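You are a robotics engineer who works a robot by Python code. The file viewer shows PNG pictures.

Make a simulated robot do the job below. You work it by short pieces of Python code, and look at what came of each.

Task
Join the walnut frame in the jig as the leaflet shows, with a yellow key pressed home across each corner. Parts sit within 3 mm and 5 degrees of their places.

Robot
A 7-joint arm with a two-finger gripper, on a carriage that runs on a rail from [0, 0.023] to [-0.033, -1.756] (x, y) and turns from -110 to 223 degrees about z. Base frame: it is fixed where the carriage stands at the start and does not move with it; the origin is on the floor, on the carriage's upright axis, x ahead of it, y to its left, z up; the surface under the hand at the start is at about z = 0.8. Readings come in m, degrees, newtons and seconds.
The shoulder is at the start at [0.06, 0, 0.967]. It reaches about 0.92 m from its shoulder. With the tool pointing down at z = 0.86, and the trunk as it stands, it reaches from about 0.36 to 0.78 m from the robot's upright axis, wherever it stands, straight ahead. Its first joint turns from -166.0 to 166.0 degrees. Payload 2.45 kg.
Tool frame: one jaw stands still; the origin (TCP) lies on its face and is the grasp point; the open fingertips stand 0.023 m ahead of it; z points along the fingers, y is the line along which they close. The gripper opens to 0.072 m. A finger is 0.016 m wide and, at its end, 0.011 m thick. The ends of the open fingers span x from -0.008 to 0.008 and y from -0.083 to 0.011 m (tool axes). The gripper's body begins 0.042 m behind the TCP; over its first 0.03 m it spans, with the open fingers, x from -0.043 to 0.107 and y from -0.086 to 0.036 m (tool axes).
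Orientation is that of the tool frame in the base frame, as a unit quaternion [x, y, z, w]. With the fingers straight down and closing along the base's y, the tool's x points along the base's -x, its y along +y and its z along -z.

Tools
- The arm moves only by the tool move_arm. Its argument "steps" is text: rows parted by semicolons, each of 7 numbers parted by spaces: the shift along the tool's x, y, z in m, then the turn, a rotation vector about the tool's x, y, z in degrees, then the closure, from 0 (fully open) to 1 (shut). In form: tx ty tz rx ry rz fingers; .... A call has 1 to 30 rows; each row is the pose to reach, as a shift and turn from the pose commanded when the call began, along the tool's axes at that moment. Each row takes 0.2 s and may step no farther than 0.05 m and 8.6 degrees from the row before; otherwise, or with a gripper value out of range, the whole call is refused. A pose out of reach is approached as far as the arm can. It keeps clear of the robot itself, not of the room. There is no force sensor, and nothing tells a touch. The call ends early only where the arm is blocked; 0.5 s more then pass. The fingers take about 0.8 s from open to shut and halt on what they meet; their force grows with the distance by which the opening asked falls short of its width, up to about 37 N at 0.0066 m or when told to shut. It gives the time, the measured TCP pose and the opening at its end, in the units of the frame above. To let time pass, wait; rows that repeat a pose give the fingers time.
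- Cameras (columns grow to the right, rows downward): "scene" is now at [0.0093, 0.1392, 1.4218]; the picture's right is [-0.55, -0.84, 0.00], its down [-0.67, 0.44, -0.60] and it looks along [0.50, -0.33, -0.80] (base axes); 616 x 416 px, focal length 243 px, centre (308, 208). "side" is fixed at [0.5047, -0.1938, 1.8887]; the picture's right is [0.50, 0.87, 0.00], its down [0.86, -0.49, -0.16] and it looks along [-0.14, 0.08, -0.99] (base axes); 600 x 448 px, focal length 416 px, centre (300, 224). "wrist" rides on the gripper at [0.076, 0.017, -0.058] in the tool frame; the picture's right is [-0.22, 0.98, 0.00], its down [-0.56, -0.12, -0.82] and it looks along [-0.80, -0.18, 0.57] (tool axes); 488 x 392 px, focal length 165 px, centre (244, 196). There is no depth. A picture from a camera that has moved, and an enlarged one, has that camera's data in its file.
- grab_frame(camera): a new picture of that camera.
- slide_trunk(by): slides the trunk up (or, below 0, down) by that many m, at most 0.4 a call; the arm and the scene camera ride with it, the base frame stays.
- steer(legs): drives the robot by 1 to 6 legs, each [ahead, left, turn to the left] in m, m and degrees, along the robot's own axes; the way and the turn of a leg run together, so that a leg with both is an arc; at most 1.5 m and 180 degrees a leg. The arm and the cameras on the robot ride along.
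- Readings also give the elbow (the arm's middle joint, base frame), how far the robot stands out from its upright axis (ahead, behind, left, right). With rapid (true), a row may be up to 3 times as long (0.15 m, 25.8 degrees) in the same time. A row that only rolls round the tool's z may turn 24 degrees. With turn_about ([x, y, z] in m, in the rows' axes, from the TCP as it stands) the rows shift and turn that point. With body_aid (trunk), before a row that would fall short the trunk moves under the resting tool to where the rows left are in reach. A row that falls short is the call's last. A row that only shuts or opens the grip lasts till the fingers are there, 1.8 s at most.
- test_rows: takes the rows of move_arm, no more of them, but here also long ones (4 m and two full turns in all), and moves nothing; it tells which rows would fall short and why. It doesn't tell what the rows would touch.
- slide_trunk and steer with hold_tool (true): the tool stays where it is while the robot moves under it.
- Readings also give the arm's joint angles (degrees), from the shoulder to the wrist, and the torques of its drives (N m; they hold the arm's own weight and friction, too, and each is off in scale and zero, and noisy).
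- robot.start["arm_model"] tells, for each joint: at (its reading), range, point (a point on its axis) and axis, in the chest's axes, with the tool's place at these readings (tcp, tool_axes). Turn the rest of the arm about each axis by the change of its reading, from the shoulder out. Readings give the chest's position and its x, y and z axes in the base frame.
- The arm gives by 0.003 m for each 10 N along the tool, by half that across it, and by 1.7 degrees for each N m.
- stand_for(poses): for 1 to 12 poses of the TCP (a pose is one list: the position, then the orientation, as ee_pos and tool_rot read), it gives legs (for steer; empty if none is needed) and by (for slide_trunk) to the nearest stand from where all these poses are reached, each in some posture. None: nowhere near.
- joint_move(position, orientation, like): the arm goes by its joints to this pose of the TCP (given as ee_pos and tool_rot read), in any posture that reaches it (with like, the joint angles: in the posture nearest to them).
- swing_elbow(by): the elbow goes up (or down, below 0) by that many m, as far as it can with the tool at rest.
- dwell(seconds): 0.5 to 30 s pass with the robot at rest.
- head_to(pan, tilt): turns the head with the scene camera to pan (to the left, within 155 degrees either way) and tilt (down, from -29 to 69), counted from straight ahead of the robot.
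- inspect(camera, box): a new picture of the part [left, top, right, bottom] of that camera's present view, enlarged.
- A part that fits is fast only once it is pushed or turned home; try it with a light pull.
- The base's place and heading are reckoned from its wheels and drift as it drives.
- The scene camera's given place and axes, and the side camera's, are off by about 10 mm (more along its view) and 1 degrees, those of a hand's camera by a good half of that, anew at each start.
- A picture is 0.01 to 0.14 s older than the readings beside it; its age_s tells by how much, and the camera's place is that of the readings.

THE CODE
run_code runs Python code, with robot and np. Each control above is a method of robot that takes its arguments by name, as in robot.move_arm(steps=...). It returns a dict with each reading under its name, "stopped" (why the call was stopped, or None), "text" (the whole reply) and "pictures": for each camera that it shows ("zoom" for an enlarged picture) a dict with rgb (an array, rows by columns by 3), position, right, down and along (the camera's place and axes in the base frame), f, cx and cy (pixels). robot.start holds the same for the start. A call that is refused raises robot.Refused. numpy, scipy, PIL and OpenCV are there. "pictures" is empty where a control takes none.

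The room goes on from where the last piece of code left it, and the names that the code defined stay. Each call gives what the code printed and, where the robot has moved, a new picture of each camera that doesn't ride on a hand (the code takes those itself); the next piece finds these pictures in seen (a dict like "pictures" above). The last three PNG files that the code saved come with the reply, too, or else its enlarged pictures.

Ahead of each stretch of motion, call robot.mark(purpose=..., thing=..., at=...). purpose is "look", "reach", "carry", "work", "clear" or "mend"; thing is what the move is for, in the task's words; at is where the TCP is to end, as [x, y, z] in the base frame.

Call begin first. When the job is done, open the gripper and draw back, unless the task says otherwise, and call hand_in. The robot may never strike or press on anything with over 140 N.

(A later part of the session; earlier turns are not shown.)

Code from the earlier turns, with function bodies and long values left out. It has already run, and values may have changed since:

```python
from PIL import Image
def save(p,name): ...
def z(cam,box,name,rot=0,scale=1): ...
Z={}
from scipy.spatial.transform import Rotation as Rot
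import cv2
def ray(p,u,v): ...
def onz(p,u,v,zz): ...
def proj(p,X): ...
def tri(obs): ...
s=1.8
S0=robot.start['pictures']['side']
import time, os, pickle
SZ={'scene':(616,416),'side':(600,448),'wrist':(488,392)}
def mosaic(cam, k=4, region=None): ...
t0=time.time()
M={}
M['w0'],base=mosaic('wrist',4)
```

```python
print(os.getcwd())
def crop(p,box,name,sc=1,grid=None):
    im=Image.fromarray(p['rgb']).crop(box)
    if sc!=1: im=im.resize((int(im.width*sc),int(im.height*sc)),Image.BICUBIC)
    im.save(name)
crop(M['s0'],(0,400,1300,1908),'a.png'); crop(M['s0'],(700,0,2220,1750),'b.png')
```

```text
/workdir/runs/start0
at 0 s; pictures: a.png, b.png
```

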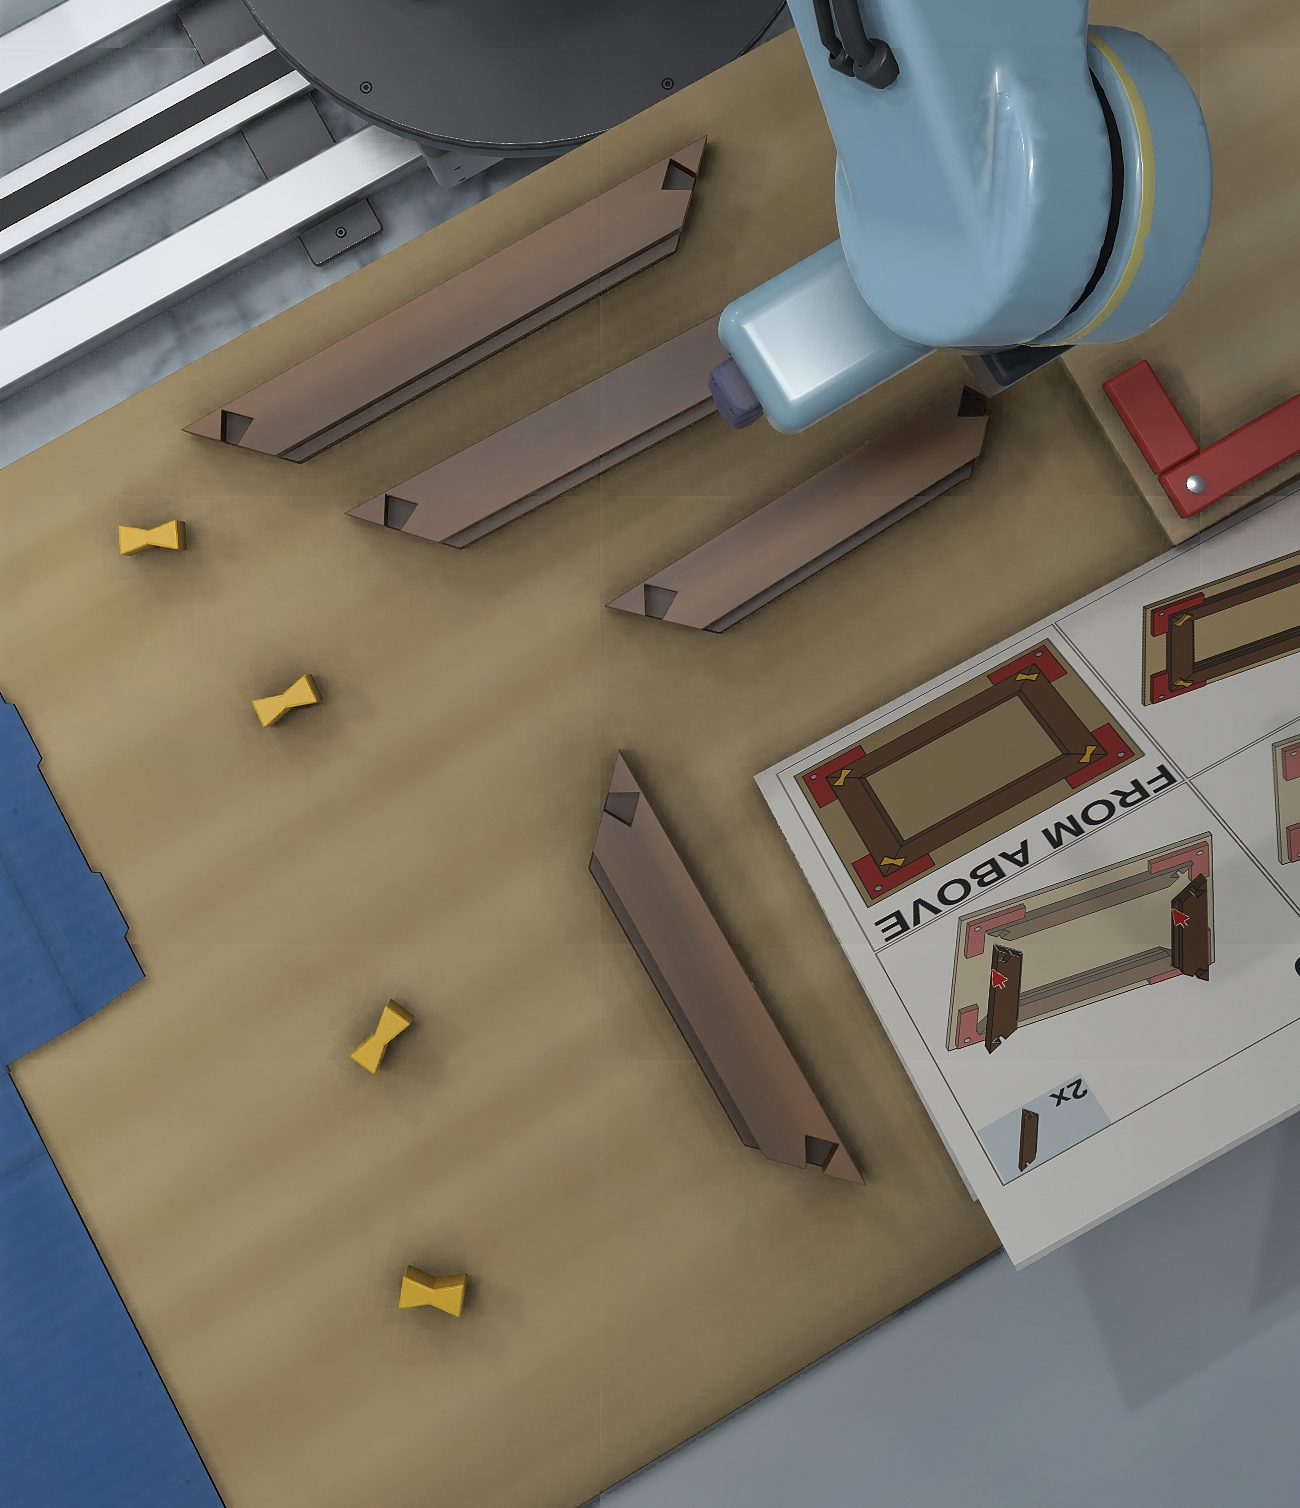

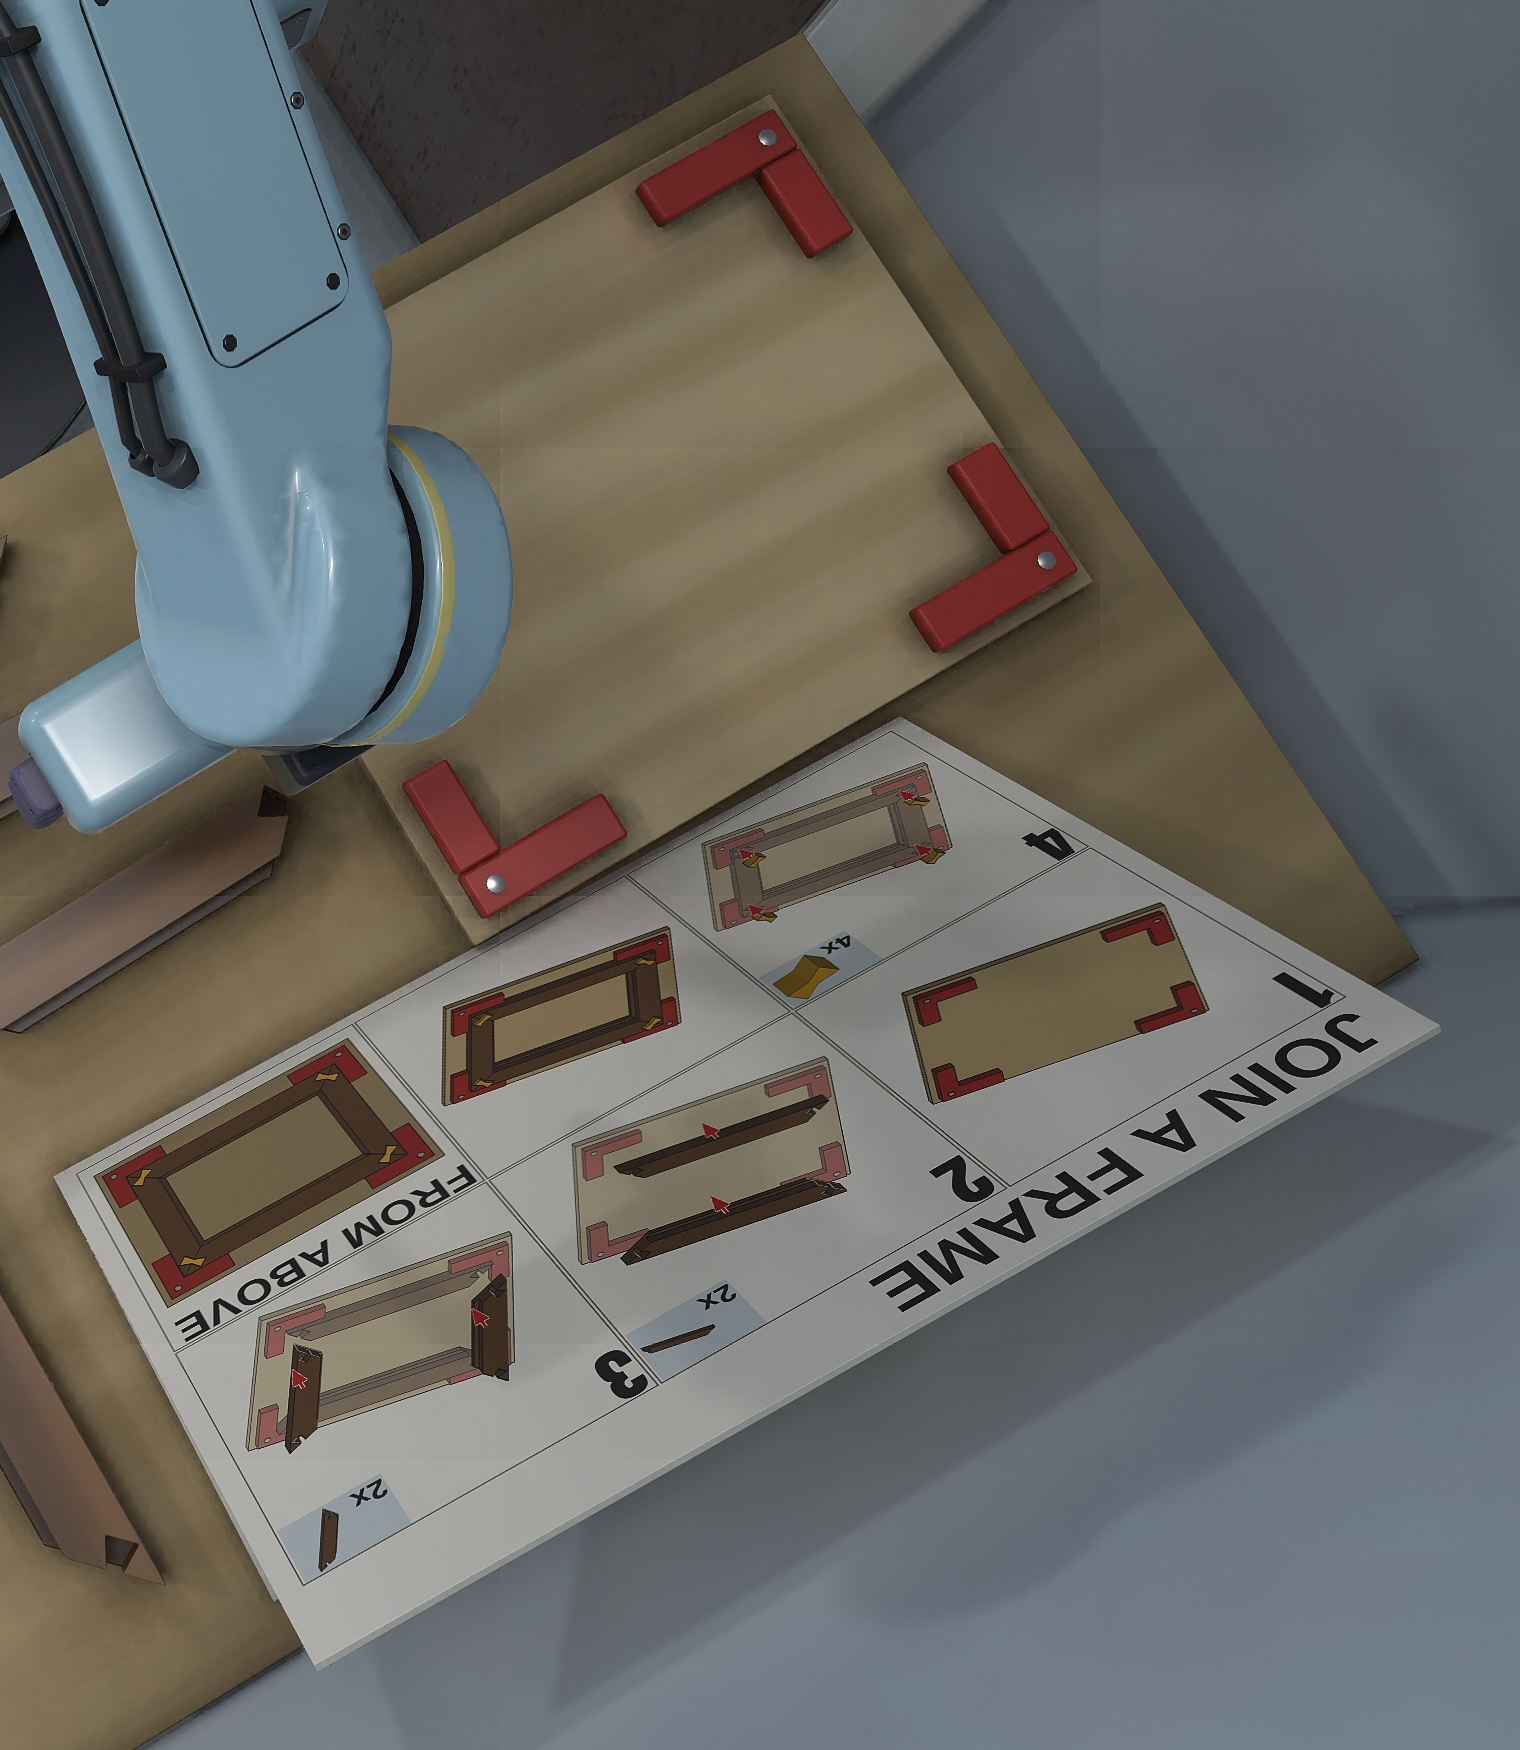

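```python
from scipy.optimize import least_squares
def camR(p): 
    R=np.stack([p['right'],p['down'],p['along']],1); U,_,Vt=np.linalg.svd(R); return U@Vt
Rt0=Rot.from_quat(M['w0']['q']).as_matrix()
HE_R=Rt0.T@camR(M['w0']); HE_t=Rt0.T@(M['w0']['position']-M['w0']['ee'])
print(HE_R,HE_t)
def corr(p,c):
    R=camR(p); R2=R@Rot.from_rotvec(c[3:6]).as_matrix(); t=p['position']+R@c[:3]
    d=dict(p); d.update(position=t,right=R2[:,0],down=R2[:,1],along=R2[:,2]); return d
OBS0={
'A':{'s0':(1467,137),'h0':(300,1431)},'B':{'s0':(1746,560),'h0':(194,1030)},'C':{'s0':(1195,884),'h0':(746,795),'w0':(1220,471)},
'L1i+':{'s0':(683,626),'h0':(1150,958)},'L1t+':{'s0':(707,535),'h0':(1135,1020)},
'L2t-':{'s0':(345,914),'w0':(271,167)},'L2i-':{'s0':(442,942),'w0':(424,256)},'L2i+':{'w0':(964,127),'h0':(1010,891)},
'S1t-':{'s0':(605,1006),'w0':(639,394),'h0':(1201,717)},'S1i-':{'s0':(704,1029),'w0':(738,446),'h0':(1130,708)},
'S1i+':{'s0':(981,855),'w0':(1049,367),'h0':(913,810)},'S1t+':{'w0':(1117,264),'h0':(890,871)},
'S2i':{'s0':(594,1252),'w0':(646,577),'h0':(1200,604)},
'lBR':{'s0':(754,1176),'w0':(784,549),'h0':(1088,654)},'lBL':{'s0':(1600,716),'w0':(1654,425)},'lTL':{'s0':(2140,1025),'w0':(1777,1104),'h0':(47,343)},
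'lc1':{'s0':(1494,1012),'w0':(1360,752),'h0':(537,591)},'lc2':{'s0':(1186,1179),'h0':(787,507)},
'tab':{'s0':(2119,959),'h0':(40,803)},
'jC':{'s0':(1173,945),'w0':(1178,498),'h0':(767,773)},'jB':{'s0':(1792,580),'h0':(161,1034)},'jA':{'s0':(1470,95),'h0':(279,1507)},
'led':{'w0':(576,1434),'h0':(993,370)},
}
names=list(OBS0)
X0=np.array([tri([(M[k],*uv) for k,uv in OBS0[n].items()])[0] for n in names])
cams=['s0','h0','w0']
def res(x):
    C={k:corr(M[k],x[6*i:6*i+6]) for i,k in enumerate(cams)}
    X=x[18:].reshape(-1,3); r=[]
    for n,P in zip(names,X):
        for k,uv in OBS0[n].items(): r+=list((proj(C[k],P)-uv)/1.2)
    for i,(a,b) in enumerate([(0.01,1),(0.01,1),(0.004,0.5)]):
        r+=list(x[6*i:6*i+3]/a)+list(x[6*i+3:6*i+6]/np.radians(b))
    zz=np.array([P[2] for n,P in zip(names,X) if n[0] in 'LS']); r+=list((zz-zz.mean())/0.0003)
    zz=np.array([P[2] for n,P in zip(names,X) if n in 'ABC']); r+=list((zz-zz.mean())/0.0003)
    return np.array(r)
sol=least_squares(res,np.r_[np.zeros(18),X0.ravel()],loss='soft_l1',x_scale=0.001)
print(sol.cost,np.abs(sol.fun).max())
for i,k in enumerate(cams): print(k,sol.x[6*i:6*i+3]*1000,np.degrees(sol.x[6*i+3:6*i+6]))
X1=dict(zip(names,sol.x[18:].reshape(-1,3)))
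for n in names: print(n,X1[n])
C0={k:corr(M[k],sol.x[6*i:6*i+6]) for i,k in enumerate(cams)}
cal0=sol.x[:18].copy()
# finger check
im=M['w0']['rgb'].copy()
for P in [(0.008,0,0.023),(-0.008,0,0.023),(0.008,-0.072,0.023),(-0.008,-0.072,0.023),(0.008,0.011,0.023),(0.008,-0.083,0.023),(0,0,0)]:
    Pw=M['w0']['ee']+Rt0@np.array(P); print(P,proj(C0['w0'],Pw),proj(M['w0'],Pw),proj(C0['h0'],Pw))
```

```text
[[-0.2165 -0.5593 -0.8002]
 [ 0.9763 -0.1236 -0.1778]
 [ 0.0005 -0.8197  0.5728]] [ 0.0758  0.0176 -0.0584]
24.336419448502777 3.756071233179152
s0 [  0.0999 -12.2675   0.0991] [0.8915 0.4428 0.9395]
h0 [ 1.7769 -7.9976 -2.4443] [ 0.5845 -0.0046 -0.0819]
w0 [ 0.0857 -0.4806  1.2815] [-0.228   0.0413 -0.23  ]
A [0.3495 0.3223 0.8356]
B [0.5695 0.3179 0.8357]
C [0.5639 0.0383 0.8357]
L1i+ [ 0.359  -0.0886  0.8323]
L1t+ [ 0.3306 -0.0603  0.8325]
L2t- [ 0.3914 -0.274   0.8324]
L2i- [ 0.422  -0.2454  0.8325]
L2i+ [ 0.4313 -0.0491  0.8325]
S1t- [ 0.48   -0.2     0.8325]
S1i- [ 0.5087 -0.1702  0.8324]
S1i+ [ 0.507  -0.0319  0.8324]
S1t+ [ 0.4776 -0.0035  0.8324]
S2i [ 0.5626 -0.2544  0.8323]
lBR [ 0.572  -0.1821  0.8171]
lBL [0.5945 0.2316 0.8187]
lTL [0.7422 0.2242 1.0744]
lc1 [0.6553 0.0878 0.935 ]
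lc2 [ 0.6469 -0.0453  0.9353]
tab [0.7951 0.3658 0.8117]
jC [0.5815 0.0204 0.8247]
jB [0.5878 0.3358 0.8232]
jA [0.3318 0.3414 0.8211]
led [ 0.4257 -0.0661  1.1308]
(0.008, 0, 0.023) [959.6167 613.5349] [960.1678 615.417 ] [953.1278 551.7194]
(-0.008, 0, 0.023) [980.9563 683.3471] [981.451  684.3744] [934.6403 530.2904]
(0.008, -0.072, 0.023) [559.7925 681.3333] [565.3266 684.091 ] [1104.261   490.6473]
(-0.008, -0.072, 0.023) [619.0289 737.4005] [623.5008 739.4571] [1084.51    470.8363]
(0.008, 0.011, 0.023) [1029.6417  601.6607] [1029.2116  603.4083] [928.9559 561.4872]
(0.008, -0.083, 0.023) [506.3776 690.3909] [512.4975 693.2795] [1126.3232  481.732 ]
(0, 0, 0) [969.6823 762.1276] [970.7289 761.7793] [937.0585 494.6523]
at 0 s; pictures: none, as the robot has not moved
```

```python
RD=np.array([[-1,0,0],[0,1,0],[0,0,-1.]])
def Rpsi(psi): return Rot.from_euler('z',psi,degrees=True).as_matrix()@RD
def psi_of(R): return np.degrees(np.arctan2(-R[0,1],R[1,1]))
CMD={'p':np.array([0.4556,-0.0506,1.065]),'R':RD.copy(),'g':0.0,'psi':0.0}
LOG=[]
def clo(w): return float(np.clip(1-w/0.072,0,1))
def rows_from(poses):
    out=[]
    for p,R,g in poses:
        t=CMD['R'].T@(np.array(p)-CMD['p']); rv=Rot.from_matrix(CMD['R'].T@R).as_rotvec(degrees=True)
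        out.append(' '.join(['%.5f'%a for a in t]+['%.3f'%a for a in rv]+['%.4f'%g]))
    return ';'.join(out)
def path(wps,vmax=0.04,wmax=8.0,blend=0.03,ease=True,nmin=1):
    # wps: list of (pos,psi,closure); rounded corners, eased ends
    W=[np.r_[CMD['p'],CMD['psi'],CMD['g']]]+[np.r_[p,a,g] for p,a,g in wps]
    W=np.array(W,float)
    seg=np.array([max(np.linalg.norm(b[:3]-a[:3])/vmax,abs(b[3]-a[3])/wmax,1e-3) for a,b in zip(W[:-1],W[1:])])
    S=np.r_[0,np.cumsum(seg)]
    ss=np.linspace(0,S[-1],600); D=np.stack([np.interp(ss,S,W[:,i]) for i in range(5)],1)
    for k in range(1,len(W)-1):
        b=min(blend/vmax,seg[k-1]*0.5,seg[k]*0.5)
        if b<=0: continue
        m=np.abs(ss-S[k])<b; tt=((ss[m]-S[k]+b)/(2*b))[:,None]
        P0=np.array([np.interp(S[k]-b,S,W[:,i]) for i in range(5)]);P2=np.array([np.interp(S[k]+b,S,W[:,i]) for i in range(5)])
        D[m]=(1-tt)**2*P0+2*tt*(1-tt)*W[k]+tt**2*P2
    for n in range(max(nmin,int(np.ceil(S[-1]))),200):
        w=np.ones(n)
        if ease and n>=3: w[0]=0.55; w[-1]=0.4
        if ease and n>=6: w[-2]=0.8
        if S[-1]*w.max()/w.sum()<=1.0001: break
    s=np.cumsum(w)/w.sum()*S[-1]
    Q=np.stack([np.interp(s,ss,D[:,i]) for i in range(5)],1); Q[-1]=W[-1]
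    return Q
ST={}
def run(Q,tilt=None,**kw):
    Q=np.array(Q)
    for i in range(0,len(Q),30):
        q=Q[i:i+30]
        T=np.eye(3) if tilt is None else tilt
        poses=[(a[:3],T@Rpsi(a[3]),a[4]) for a in q]
        r=robot.move_arm(steps=rows_from(poses),**kw)
        CMD.update(p=q[-1,:3].copy(),R=poses[-1][1],g=q[-1,4],psi=q[-1,3])
        note_state(r)
        if r['stopped']: print('STOPPED',r['stopped'],r['text']); break
    return r
def note_state(r):
    ST.update({k:r[k] for k in r if k not in('pictures',)})
    R=Rot.from_quat(r['tool_rot']).as_matrix(); e=np.array(r['ee_pos'])
    dr=Rot.from_matrix(R@CMD['R'].T).as_rotvec(degrees=True)
    LOG.append((CMD['p'].copy(),CMD['psi'],e,dr,r['joint torques']))
    print('t',r['t'],'ee',e,'err mm',np.round((e-CMD['p'])*1000,1),'rot err',np.round(dr,2),'w',r['grip_width'],'J',r['joint angles'],'T',r['joint torques'],'chest',r['chest position'])
def go(wps,**kw):
    pk={k:kw.pop(k) for k in ['vmax','wmax','blend','ease','nmin'] if k in kw}
    return run(path(wps,**pk),**kw)
def test(wps):
    print(robot.test_rows(steps=rows_from([(p,Rpsi(a),g) for p,a,g in wps]))['text'])
def snap(name,cam='wrist',k=4,region=None):
    if region is None: region={'wrist':(0,0,488,294),'side':(190,130,560,448),'scene':(115,150,345,320)}[cam]
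    d,_=mosaic(cam,k,region); d['ee']=np.array(ST['ee_pos']); d['q']=np.array(ST['tool_rot']); d['w']=ST['grip_width']; d['cmd']=(CMD['p'].copy(),CMD['R'].copy()); M[name]=d; return d
test([((0.328,-0.19,0.93),90,0.3),((0.328,-0.19,0.835),90,0.3),((0.328,-0.19,0.90),90,0.3),((0.36,0.18,0.90),90,0.3),((0.36,0.18,0.845),90,0.3),((0.39,-0.15,0.9),90,0.3),((0.39,-0.15,0.835),90,0.3),((0.5,0.05,0.9),0,0.3),((0.565,0.18,0.9),-90,0.3),((0.565,0.18,0.845),-90,0.3)])
def quat(psi): return list(Rot.from_matrix(Rpsi(psi)).as_quat())
for a in [-90,0,90]:
    print(robot.stand_for(poses=[[0.685,-0.39,0.835]+quat(a)])['text'])
```

```text
every row is in reach
legs: [[-0.0057, -0.3096, 0.0]]
by: 0.0
legs: [[-0.0057, -0.3096, 0.0]]
by: 0.0
legs: [[-0.0057, -0.3096, 0.0]]
by: 0.0
at 0 s; pictures: scene, side
```

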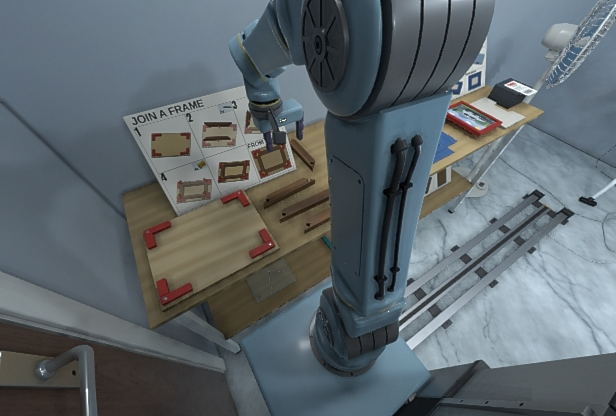

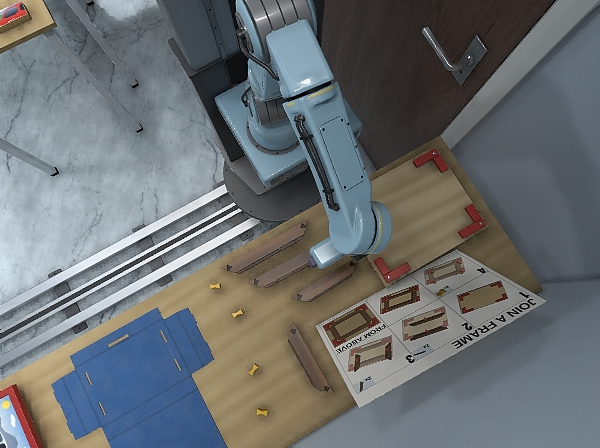

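```python
robot.mark(purpose='reach',thing='first long walnut bar',at=[0.328,-0.188,0.845])
go([((0.378,-0.135,0.985),55,0.17)])
snap('w1')
go([((0.327,-0.188,0.905),90,0.30)])
snap('w2')
Image.fromarray(M['w1']['rgb']).save('a.png');Image.fromarray(M['w2']['rgb']).save('b.png')
```

```text
t 2.3 ee [ 0.3775 -0.1348  0.9823] err mm [-0.5  0.2 -2.7] rot err [ 0.26 -0.25  0.03] w 0.0596 J [28.8, 7.1, 6.2, 127.5, -14.7, 53.0, -91.2] T [0.14, -14.81, -0.17, -7.88, -0.26, -0.2, -0.03] chest [0.0005, 0.0007, 0.968]
t 4.0 ee [ 0.3278 -0.1886  0.9061] err mm [ 0.8 -0.6  1.1] rot err [-0.16  0.    0.16] w 0.0512 J [41.4, 14.2, 7.1, 137.0, -12.3, 33.6, -130.0] T [1.13, -16.05, -0.02, -5.62, -0.01, -0.39, -0.1] chest [0.0003, 0.0008, 0.968]
at 4 s; pictures: scene, side, a.png, b.png
```

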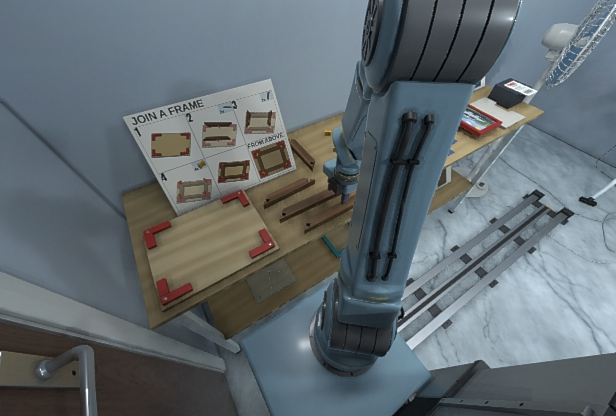

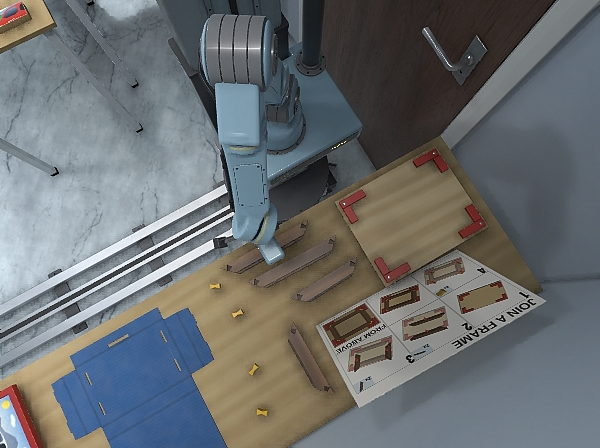

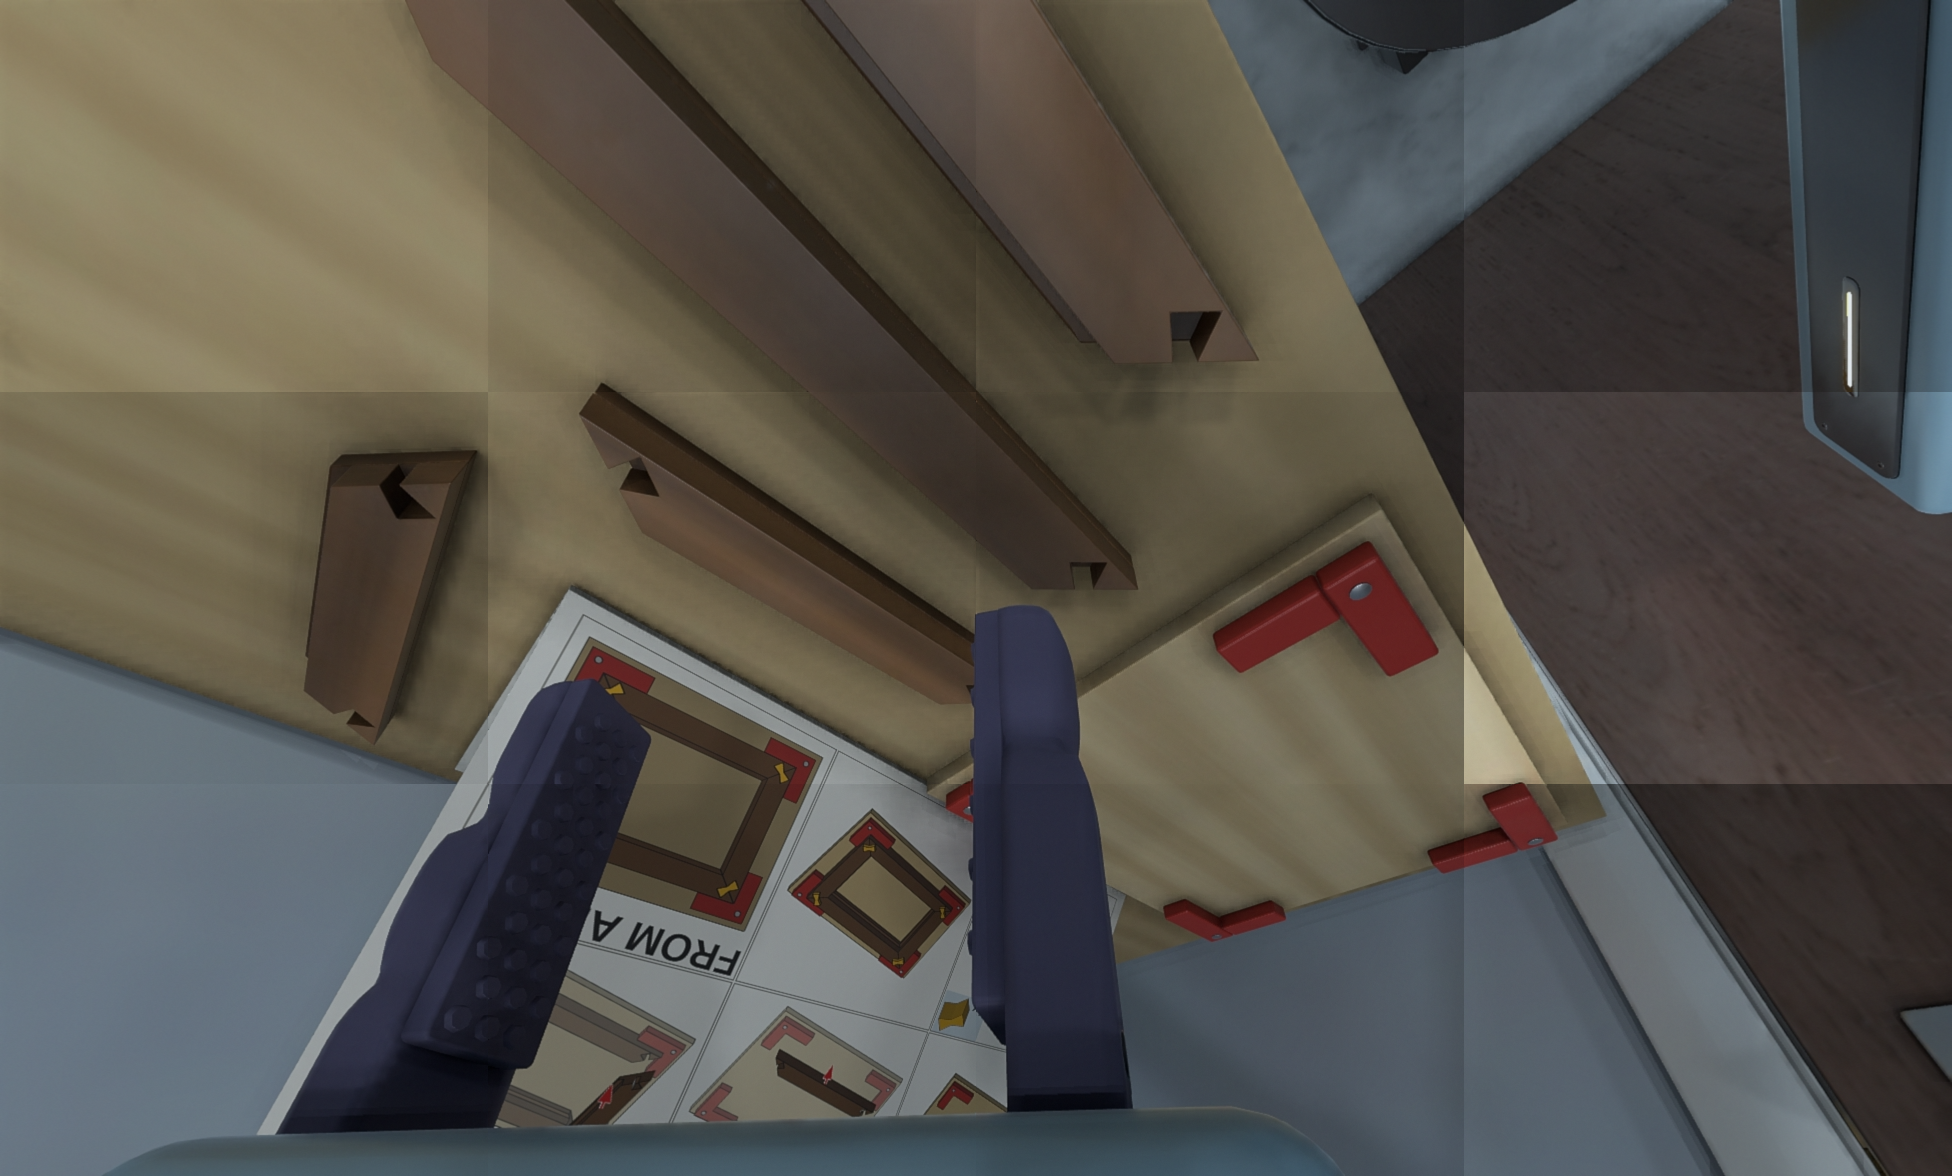

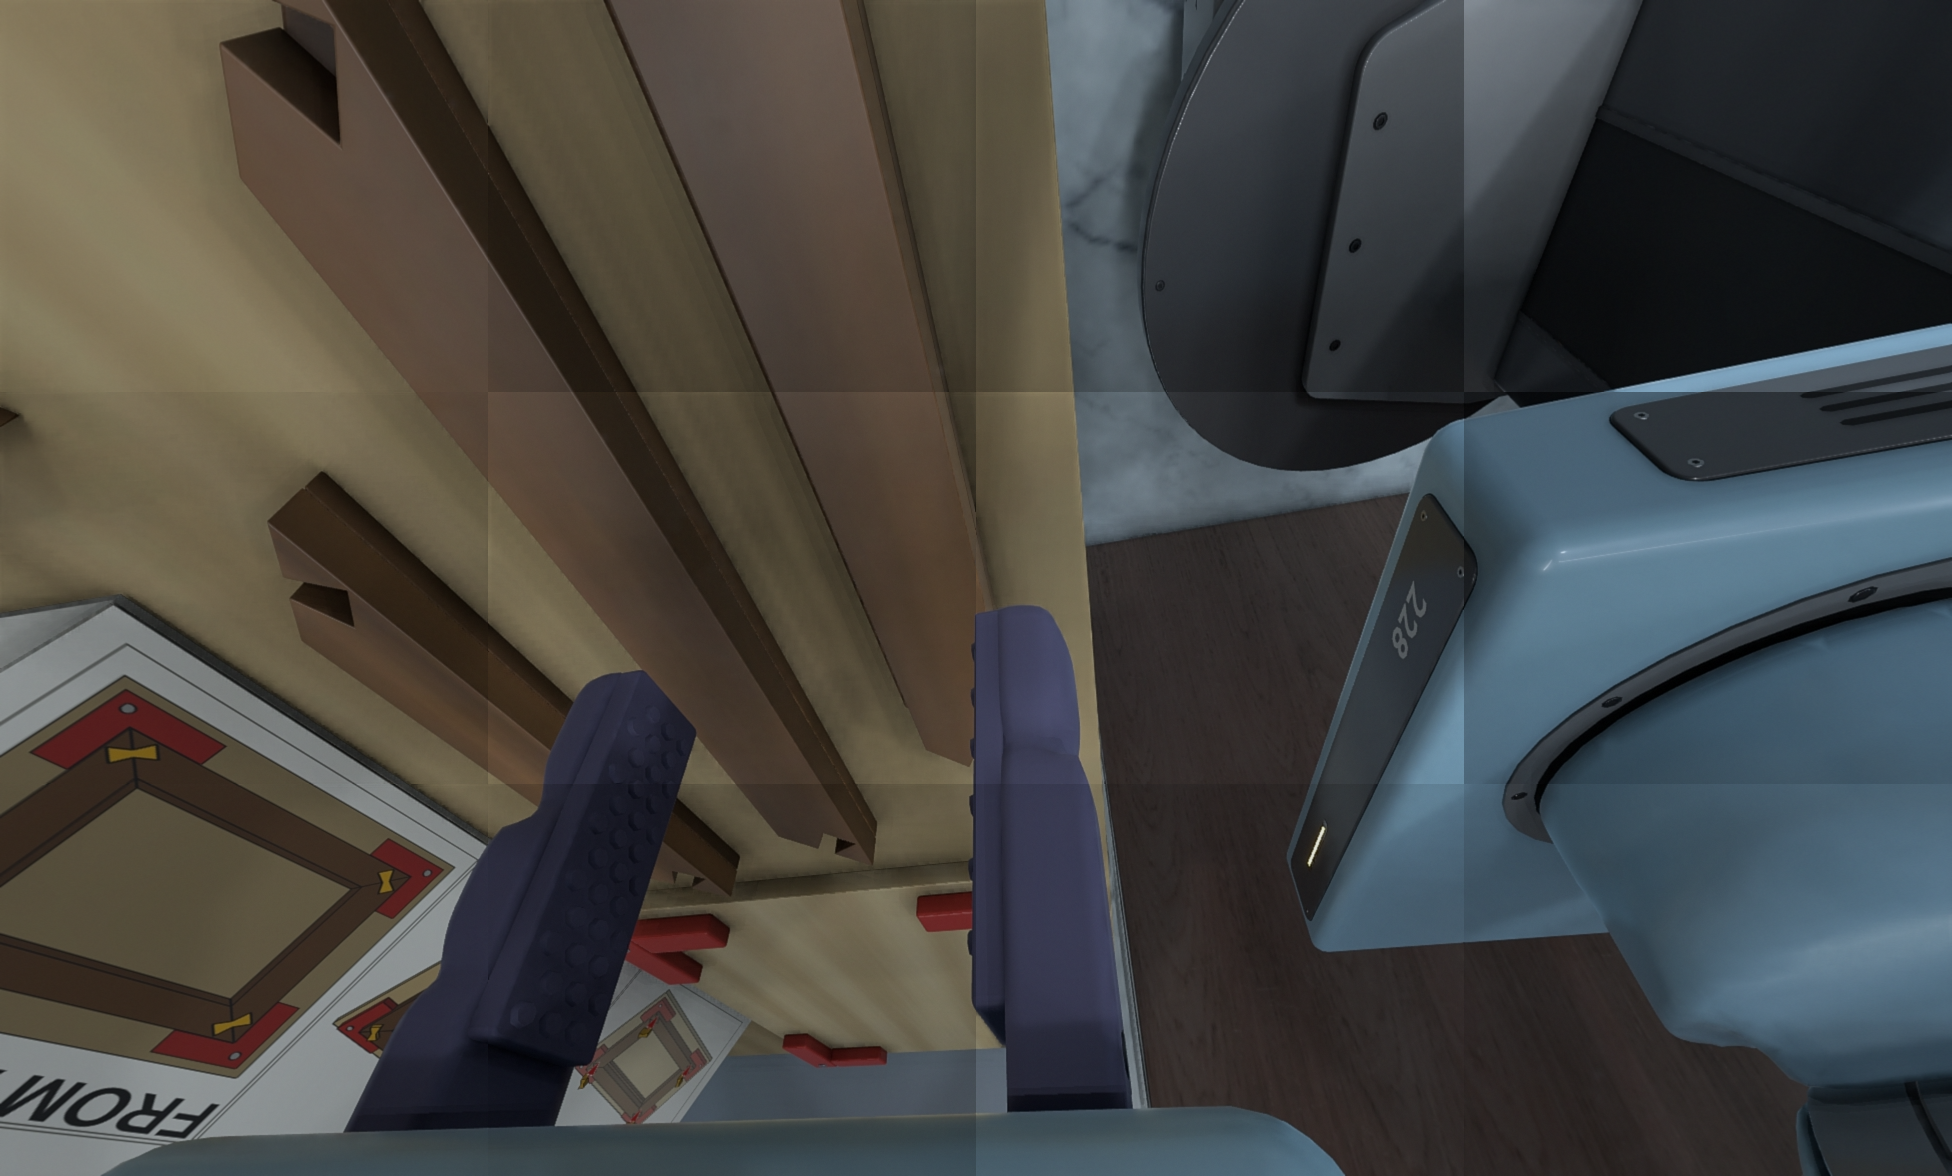

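```python
snap('s2','side',6); snap('h2','scene',6,(115,100,385,320))
import copy
OBS=copy.deepcopy(OBS0)
def add(n,**kw): OBS.setdefault(n,{}).update(kw)
add('S1t-',w1=(579,414),w2=(268,522)); add('S1i-',w1=(641,529),w2=(301,640)); add('L2t+',w1=(1138,588),w2=(874,864),h0=(986,958))
add('L2i+',w1=(1031,588),w2=(778,836)); add('L1t+',w1=(1258,360)); add('L1i+',w1=(1116,362),w2=(925,748)); add('L2i-',w1=(432,60),w2=(240,179))
add('S1t+',w2=(733,896)); add('S2tf',w1=(374,744),s0=(866,1584)); add('S2tn',w1=(464,483),s0=(620,1149))
add('D',w1=(1360,591),h0=(930,1103)); add('A',w1=(1535,842)); add('lBR',w2=(114,603)); add('lc2',w1=(734,982))
add('p1',w1=(598,659),w2=(127,709),w0=(824,582),s0=(819,1179),h0=(1049,635))
add('p2',w1=(806,764),w2=(427,873),w0=(1023,556),s0=(1038,1054),h0=(881,697))
add('p3',w1=(737,913),w2=(234,1056),s0=(1121,1151),h0=(831,556))
names=list(OBS)
X0=np.array([tri([(M[k],*uv) for k,uv in OBS[n].items()])[0] for n in names])
wv=['w0','w1','w2']
def viewcorr(p,e):
    # small error of the tool reading: shift e[:3], turn e[3:] about the TCP, base axes
    Rr=Rot.from_rotvec(e[3:]).as_matrix(); d=dict(p)
    d['position']=p['ee']+Rr@(p['position']-p['ee'])+e[:3]
    for k in('right','down','along'): d[k]=Rr@p[k]
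    return d
def getC(x):
    C={'s0':corr(M['s0'],x[0:6]),'h0':corr(M['h0'],x[6:12])}
    for i,k in enumerate(wv): C[k]=viewcorr(corr(M[k],x[12:18]),x[18+6*i:24+6*i])
    return C
def res(x):
    C=getC(x); X=x[36:].reshape(-1,3); r=[]
    for n,P in zip(names,X):
        for k,uv in OBS[n].items(): r+=list((proj(C[k],P)-uv)/1.0)
    for i,(a,b) in enumerate([(0.01,1),(0.01,1),(0.004,0.5)]+[(0.0004,0.1)]*3):
        r+=list(x[6*i:6*i+3]/a)+list(x[6*i+3:6*i+6]/np.radians(b))
    zz=np.array([P[2] for n,P in zip(names,X) if n[0] in 'LS']); r+=list((zz-zz.mean())/0.0002)
    zz=np.array([P[2] for n,P in zip(names,X) if n in 'ABCD']); r+=list((zz-zz.mean())/0.0003)
    return np.array(r)
sol=least_squares(res,np.r_[cal0,np.zeros(18),X0.ravel()],loss='soft_l1',x_scale=0.001)
print(sol.cost,np.abs(sol.fun).max())
for i,k in enumerate(['side','scene','he']+wv): print(k,sol.x[6*i:6*i+3]*1000,np.degrees(sol.x[6*i+3:6*i+6]))
X1=dict(zip(names,sol.x[36:].reshape(-1,3))); C0=getC(sol.x); cal1=sol.x[:36].copy()
for n in names: print(n,X1[n],{k:np.round(proj(C0[k],X1[n])-uv,1).tolist() for k,uv in OBS[n].items()})
Cw=corr(M['w0'],cal1[12:18])
for P in [(0.008,0,0.023),(0.008,-0.072,0.023),(-0.008,-0.072,0.023)]:
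    print(P,proj(Cw,M['w0']['ee']+Rt0@np.array(P)))
```

```text
67.30113185267865 6.075138340527133
side [ 1.3881 -4.9443 -3.2349] [0.8943 0.3636 0.8827]
scene [  0.8182 -11.6296   0.5919] [ 0.4655  0.0364 -0.238 ]
he [-0.9287  0.8851  8.5115] [-0.1246  0.0083 -0.3449]
w0 [-0.0821  0.1334 -0.2783] [0.0255 0.0432 0.0508]
w1 [ 0.6495 -0.2654  0.4219] [-0.0223 -0.1007  0.0117]
w2 [-0.3508  0.0993 -0.0757] [ 0.0191  0.0405 -0.057 ]
A [0.3548 0.3223 0.8291] {'s0': [0.5, 0.1], 'h0': [0.2, -0.3], 'w1': [0.8, -0.2]}
B [0.5761 0.3181 0.8292] {'s0': [0.3, -0.0], 'h0': [0.4, 0.1]}
C [0.5709 0.0364 0.8292] {'s0': [0.2, 0.6], 'h0': [0.1, -0.3], 'w0': [0.2, -0.9]}
L1i+ [ 0.3645 -0.0927  0.8264] {'s0': [-0.4, -0.1], 'h0': [3.6, -3.7], 'w1': [-0.4, 0.8], 'w2': [2.2, 1.4]}
L1t+ [ 0.3359 -0.0632  0.8267] {'s0': [0.0, 0.7], 'h0': [-0.4, 2.1], 'w1': [-0.2, -0.3]}
L2t- [ 0.3973 -0.2788  0.8266] {'s0': [-0.1, 0.3], 'w0': [0.1, -0.2]}
L2i- [ 0.4281 -0.2505  0.8267] {'s0': [-2.5, 1.0], 'w0': [-0.0, 0.1], 'w1': [0.3, 0.2], 'w2': [0.2, -0.1]}
L2i+ [ 0.4371 -0.0519  0.8267] {'w0': [0.2, 0.2], 'h0': [0.8, 1.2], 'w1': [-0.1, 0.6], 'w2': [0.0, -0.4]}
S1t- [ 0.4865 -0.2037  0.8267] {'s0': [0.4, 0.0], 'w0': [0.2, -0.0], 'h0': [-0.6, 1.0], 'w1': [-0.2, -0.6], 'w2': [-0.2, 0.1]}
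S1i- [ 0.5154 -0.1741  0.8266] {'s0': [-3.0, 0.3], 'w0': [-0.0, -0.1], 'h0': [-0.7, -0.4], 'w1': [0.3, 1.6], 'w2': [0.3, -0.7]}
S1i+ [ 0.5136 -0.0345  0.8266] {'s0': [-0.6, -0.7], 'w0': [-0.2, 2.4], 'h0': [-0.5, 1.3]}
S1t+ [ 0.4836 -0.0058  0.8267] {'w0': [0.3, -0.7], 'h0': [-0.1, 0.0], 'w2': [-2.4, -0.5]}
S2i [ 0.5699 -0.2586  0.8265] {'s0': [-0.3, -0.9], 'w0': [-0.5, 0.4], 'h0': [-1.7, -4.7]}
lBR [ 0.5794 -0.186   0.81  ] {'s0': [0.3, 0.5], 'w0': [-0.0, -0.2], 'h0': [1.5, 1.2], 'w2': [-0.1, 0.4]}
lBL [0.6013 0.2313 0.8119] {'s0': [-0.1, 0.3], 'w0': [0.2, -0.1]}
lTL [0.7505 0.2241 1.0694] {'s0': [-0.3, -0.0], 'w0': [-0.1, -0.2], 'h0': [-0.5, -0.3]}
lc1 [0.663  0.0864 0.9294] {'s0': [0.1, 0.0], 'w0': [0.1, -0.4], 'h0': [0.2, -0.4]}
lc2 [ 0.6545 -0.0476  0.9303] {'s0': [0.7, -0.5], 'h0': [0.4, -0.6], 'w1': [-0.4, -0.6]}
tab [0.8036 0.3668 0.8041] {'s0': [-0.1, 0.1], 'h0': [-0.1, 0.0]}
jC [0.5887 0.0184 0.8182] {'s0': [3.9, -1.0], 'w0': [-3.7, 1.3], 'h0': [0.7, 1.1]}
jB [0.5946 0.3362 0.8164] {'s0': [-0.1, 0.0], 'h0': [-0.1, 0.0]}
jA [0.3367 0.3413 0.8149] {'s0': [-0.2, 0.1], 'h0': [-0.2, 0.0]}
led [ 0.4324 -0.0686  1.1275] {'w0': [-0.0, -0.0], 'h0': [-0.3, -0.0]}
L2t+ [ 0.4082 -0.0213  0.8266] {'w1': [0.4, -0.2], 'w2': [-0.3, 0.2], 'h0': [0.0, -0.3]}
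S2tf [ 0.7383 -0.2302  0.8266] {'w1': [-0.0, -0.7], 's0': [0.3, 0.1]}
S2tn [ 0.5394 -0.2268  0.8266] {'w1': [-6.1, 0.2], 's0': [2.2, -3.3]}
D [0.3495 0.0409 0.8291] {'w1': [0.2, -0.3], 'h0': [-0.4, -0.5]}
p1 [ 0.5916 -0.1645  0.8288] {'w1': [0.2, 0.3], 'w2': [-0.1, -0.8], 'w0': [1.3, 0.3], 's0': [-3.2, -1.1], 'h0': [-2.1, -1.2]}
p2 [ 0.5963 -0.0581  0.8297] {'w1': [-0.7, -0.2], 'w2': [-0.7, 0.5], 'w0': [0.4, -1.0], 's0': [0.9, -0.1], 'h0': [1.0, 0.7]}
p3 [ 0.638  -0.0602  0.9024] {'w1': [-0.1, 0.5], 'w2': [1.0, 0.3], 's0': [-0.3, 2.4], 'h0': [0.5, 0.2]}
(0.008, 0, 0.023) [966.2216 592.6756]
(0.008, -0.072, 0.023) [539.1263 666.7449]
(-0.008, -0.072, 0.023) [603.9417 727.8276]
at 4 s; pictures: 130_zoom.png, 131_zoom.png, 132_zoom.png
```

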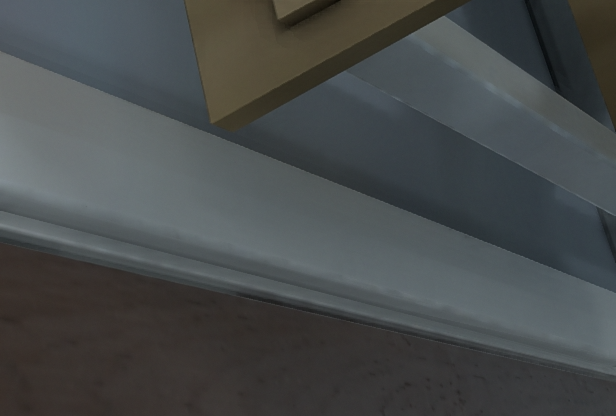

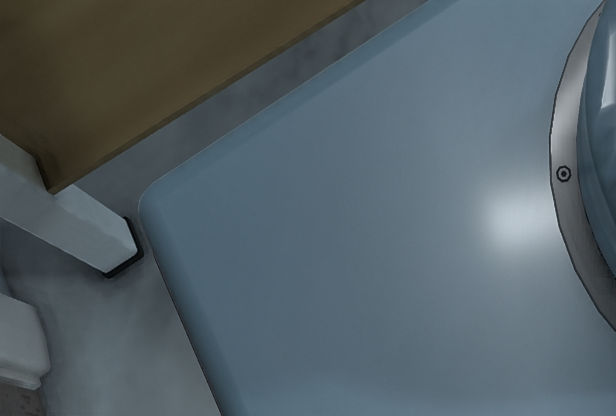

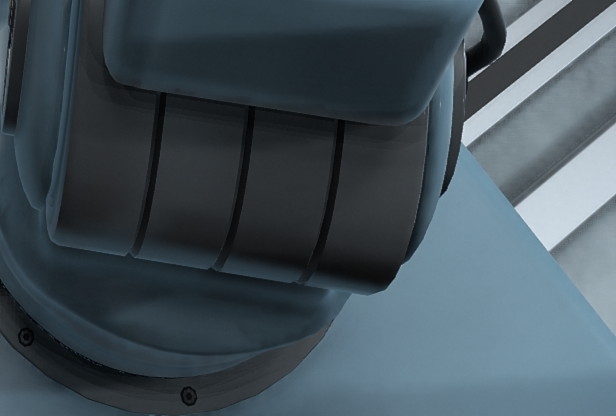

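```python
def crops(lst,name,sc=4,cols=3,gain=1.0,size=None):
    # lst: (view,cx,cy,half); ticks give the source pixel coordinates
    from PIL import ImageDraw
    ims=[]
    for k,cx,cy,h in lst:
        p=M[k] if isinstance(k,str) else k
        cx=int(cx);cy=int(cy)
        im=Image.fromarray(np.clip(p['rgb']*float(gain),0,255).astype(np.uint8)).crop((cx-h,cy-h,cx+h,cy+h)); s=sc if size is None else size/(2*h)
        im=im.resize((int(2*h*s),int(2*h*s)),Image.BICUBIC); d=ImageDraw.Draw(im)
        st=10 if h<=70 else (20 if h<=160 else 50)
        for x in range((cx-h)//st*st+st,cx+h,st): d.line([((x-cx+h)*s,0),((x-cx+h)*s,6)],fill=(255,255,255)); d.text(((x-cx+h)*s-10,7),str(x),fill=(255,255,255))
        for y in range((cy-h)//st*st+st,cy+h,st): d.line([(0,(y-cy+h)*s),(6,(y-cy+h)*s)],fill=(255,255,255)); d.text((8,(y-cy+h)*s-5),str(y),fill=(255,255,255))
        ims.append(im)
    w=max(i.width for i in ims); rws=(len(ims)+cols-1)//cols
    out=Image.new('RGB',(w*min(cols,len(ims)),w*rws))
    for i,im in enumerate(ims): out.paste(im,((i%cols)*w,(i//cols)*w))
    out.save(name)
crops([('w0',540,730,70),('w1',600,720,70),('w2',650,710,70),('w1',1010,660,70),('w0',1010,660,70),('w2',1000,980,70)],'a.png',4,3,1.8)
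crops([('s0',152,937,55),('s0',287,1100,55),('s0',382,1437,55),('s0',433,1690,55),('w0',312,368,60),('w0',45,98,55)],'b.png',5,3,1.1)
```

```text
at 4 s; pictures: a.png, b.png
```

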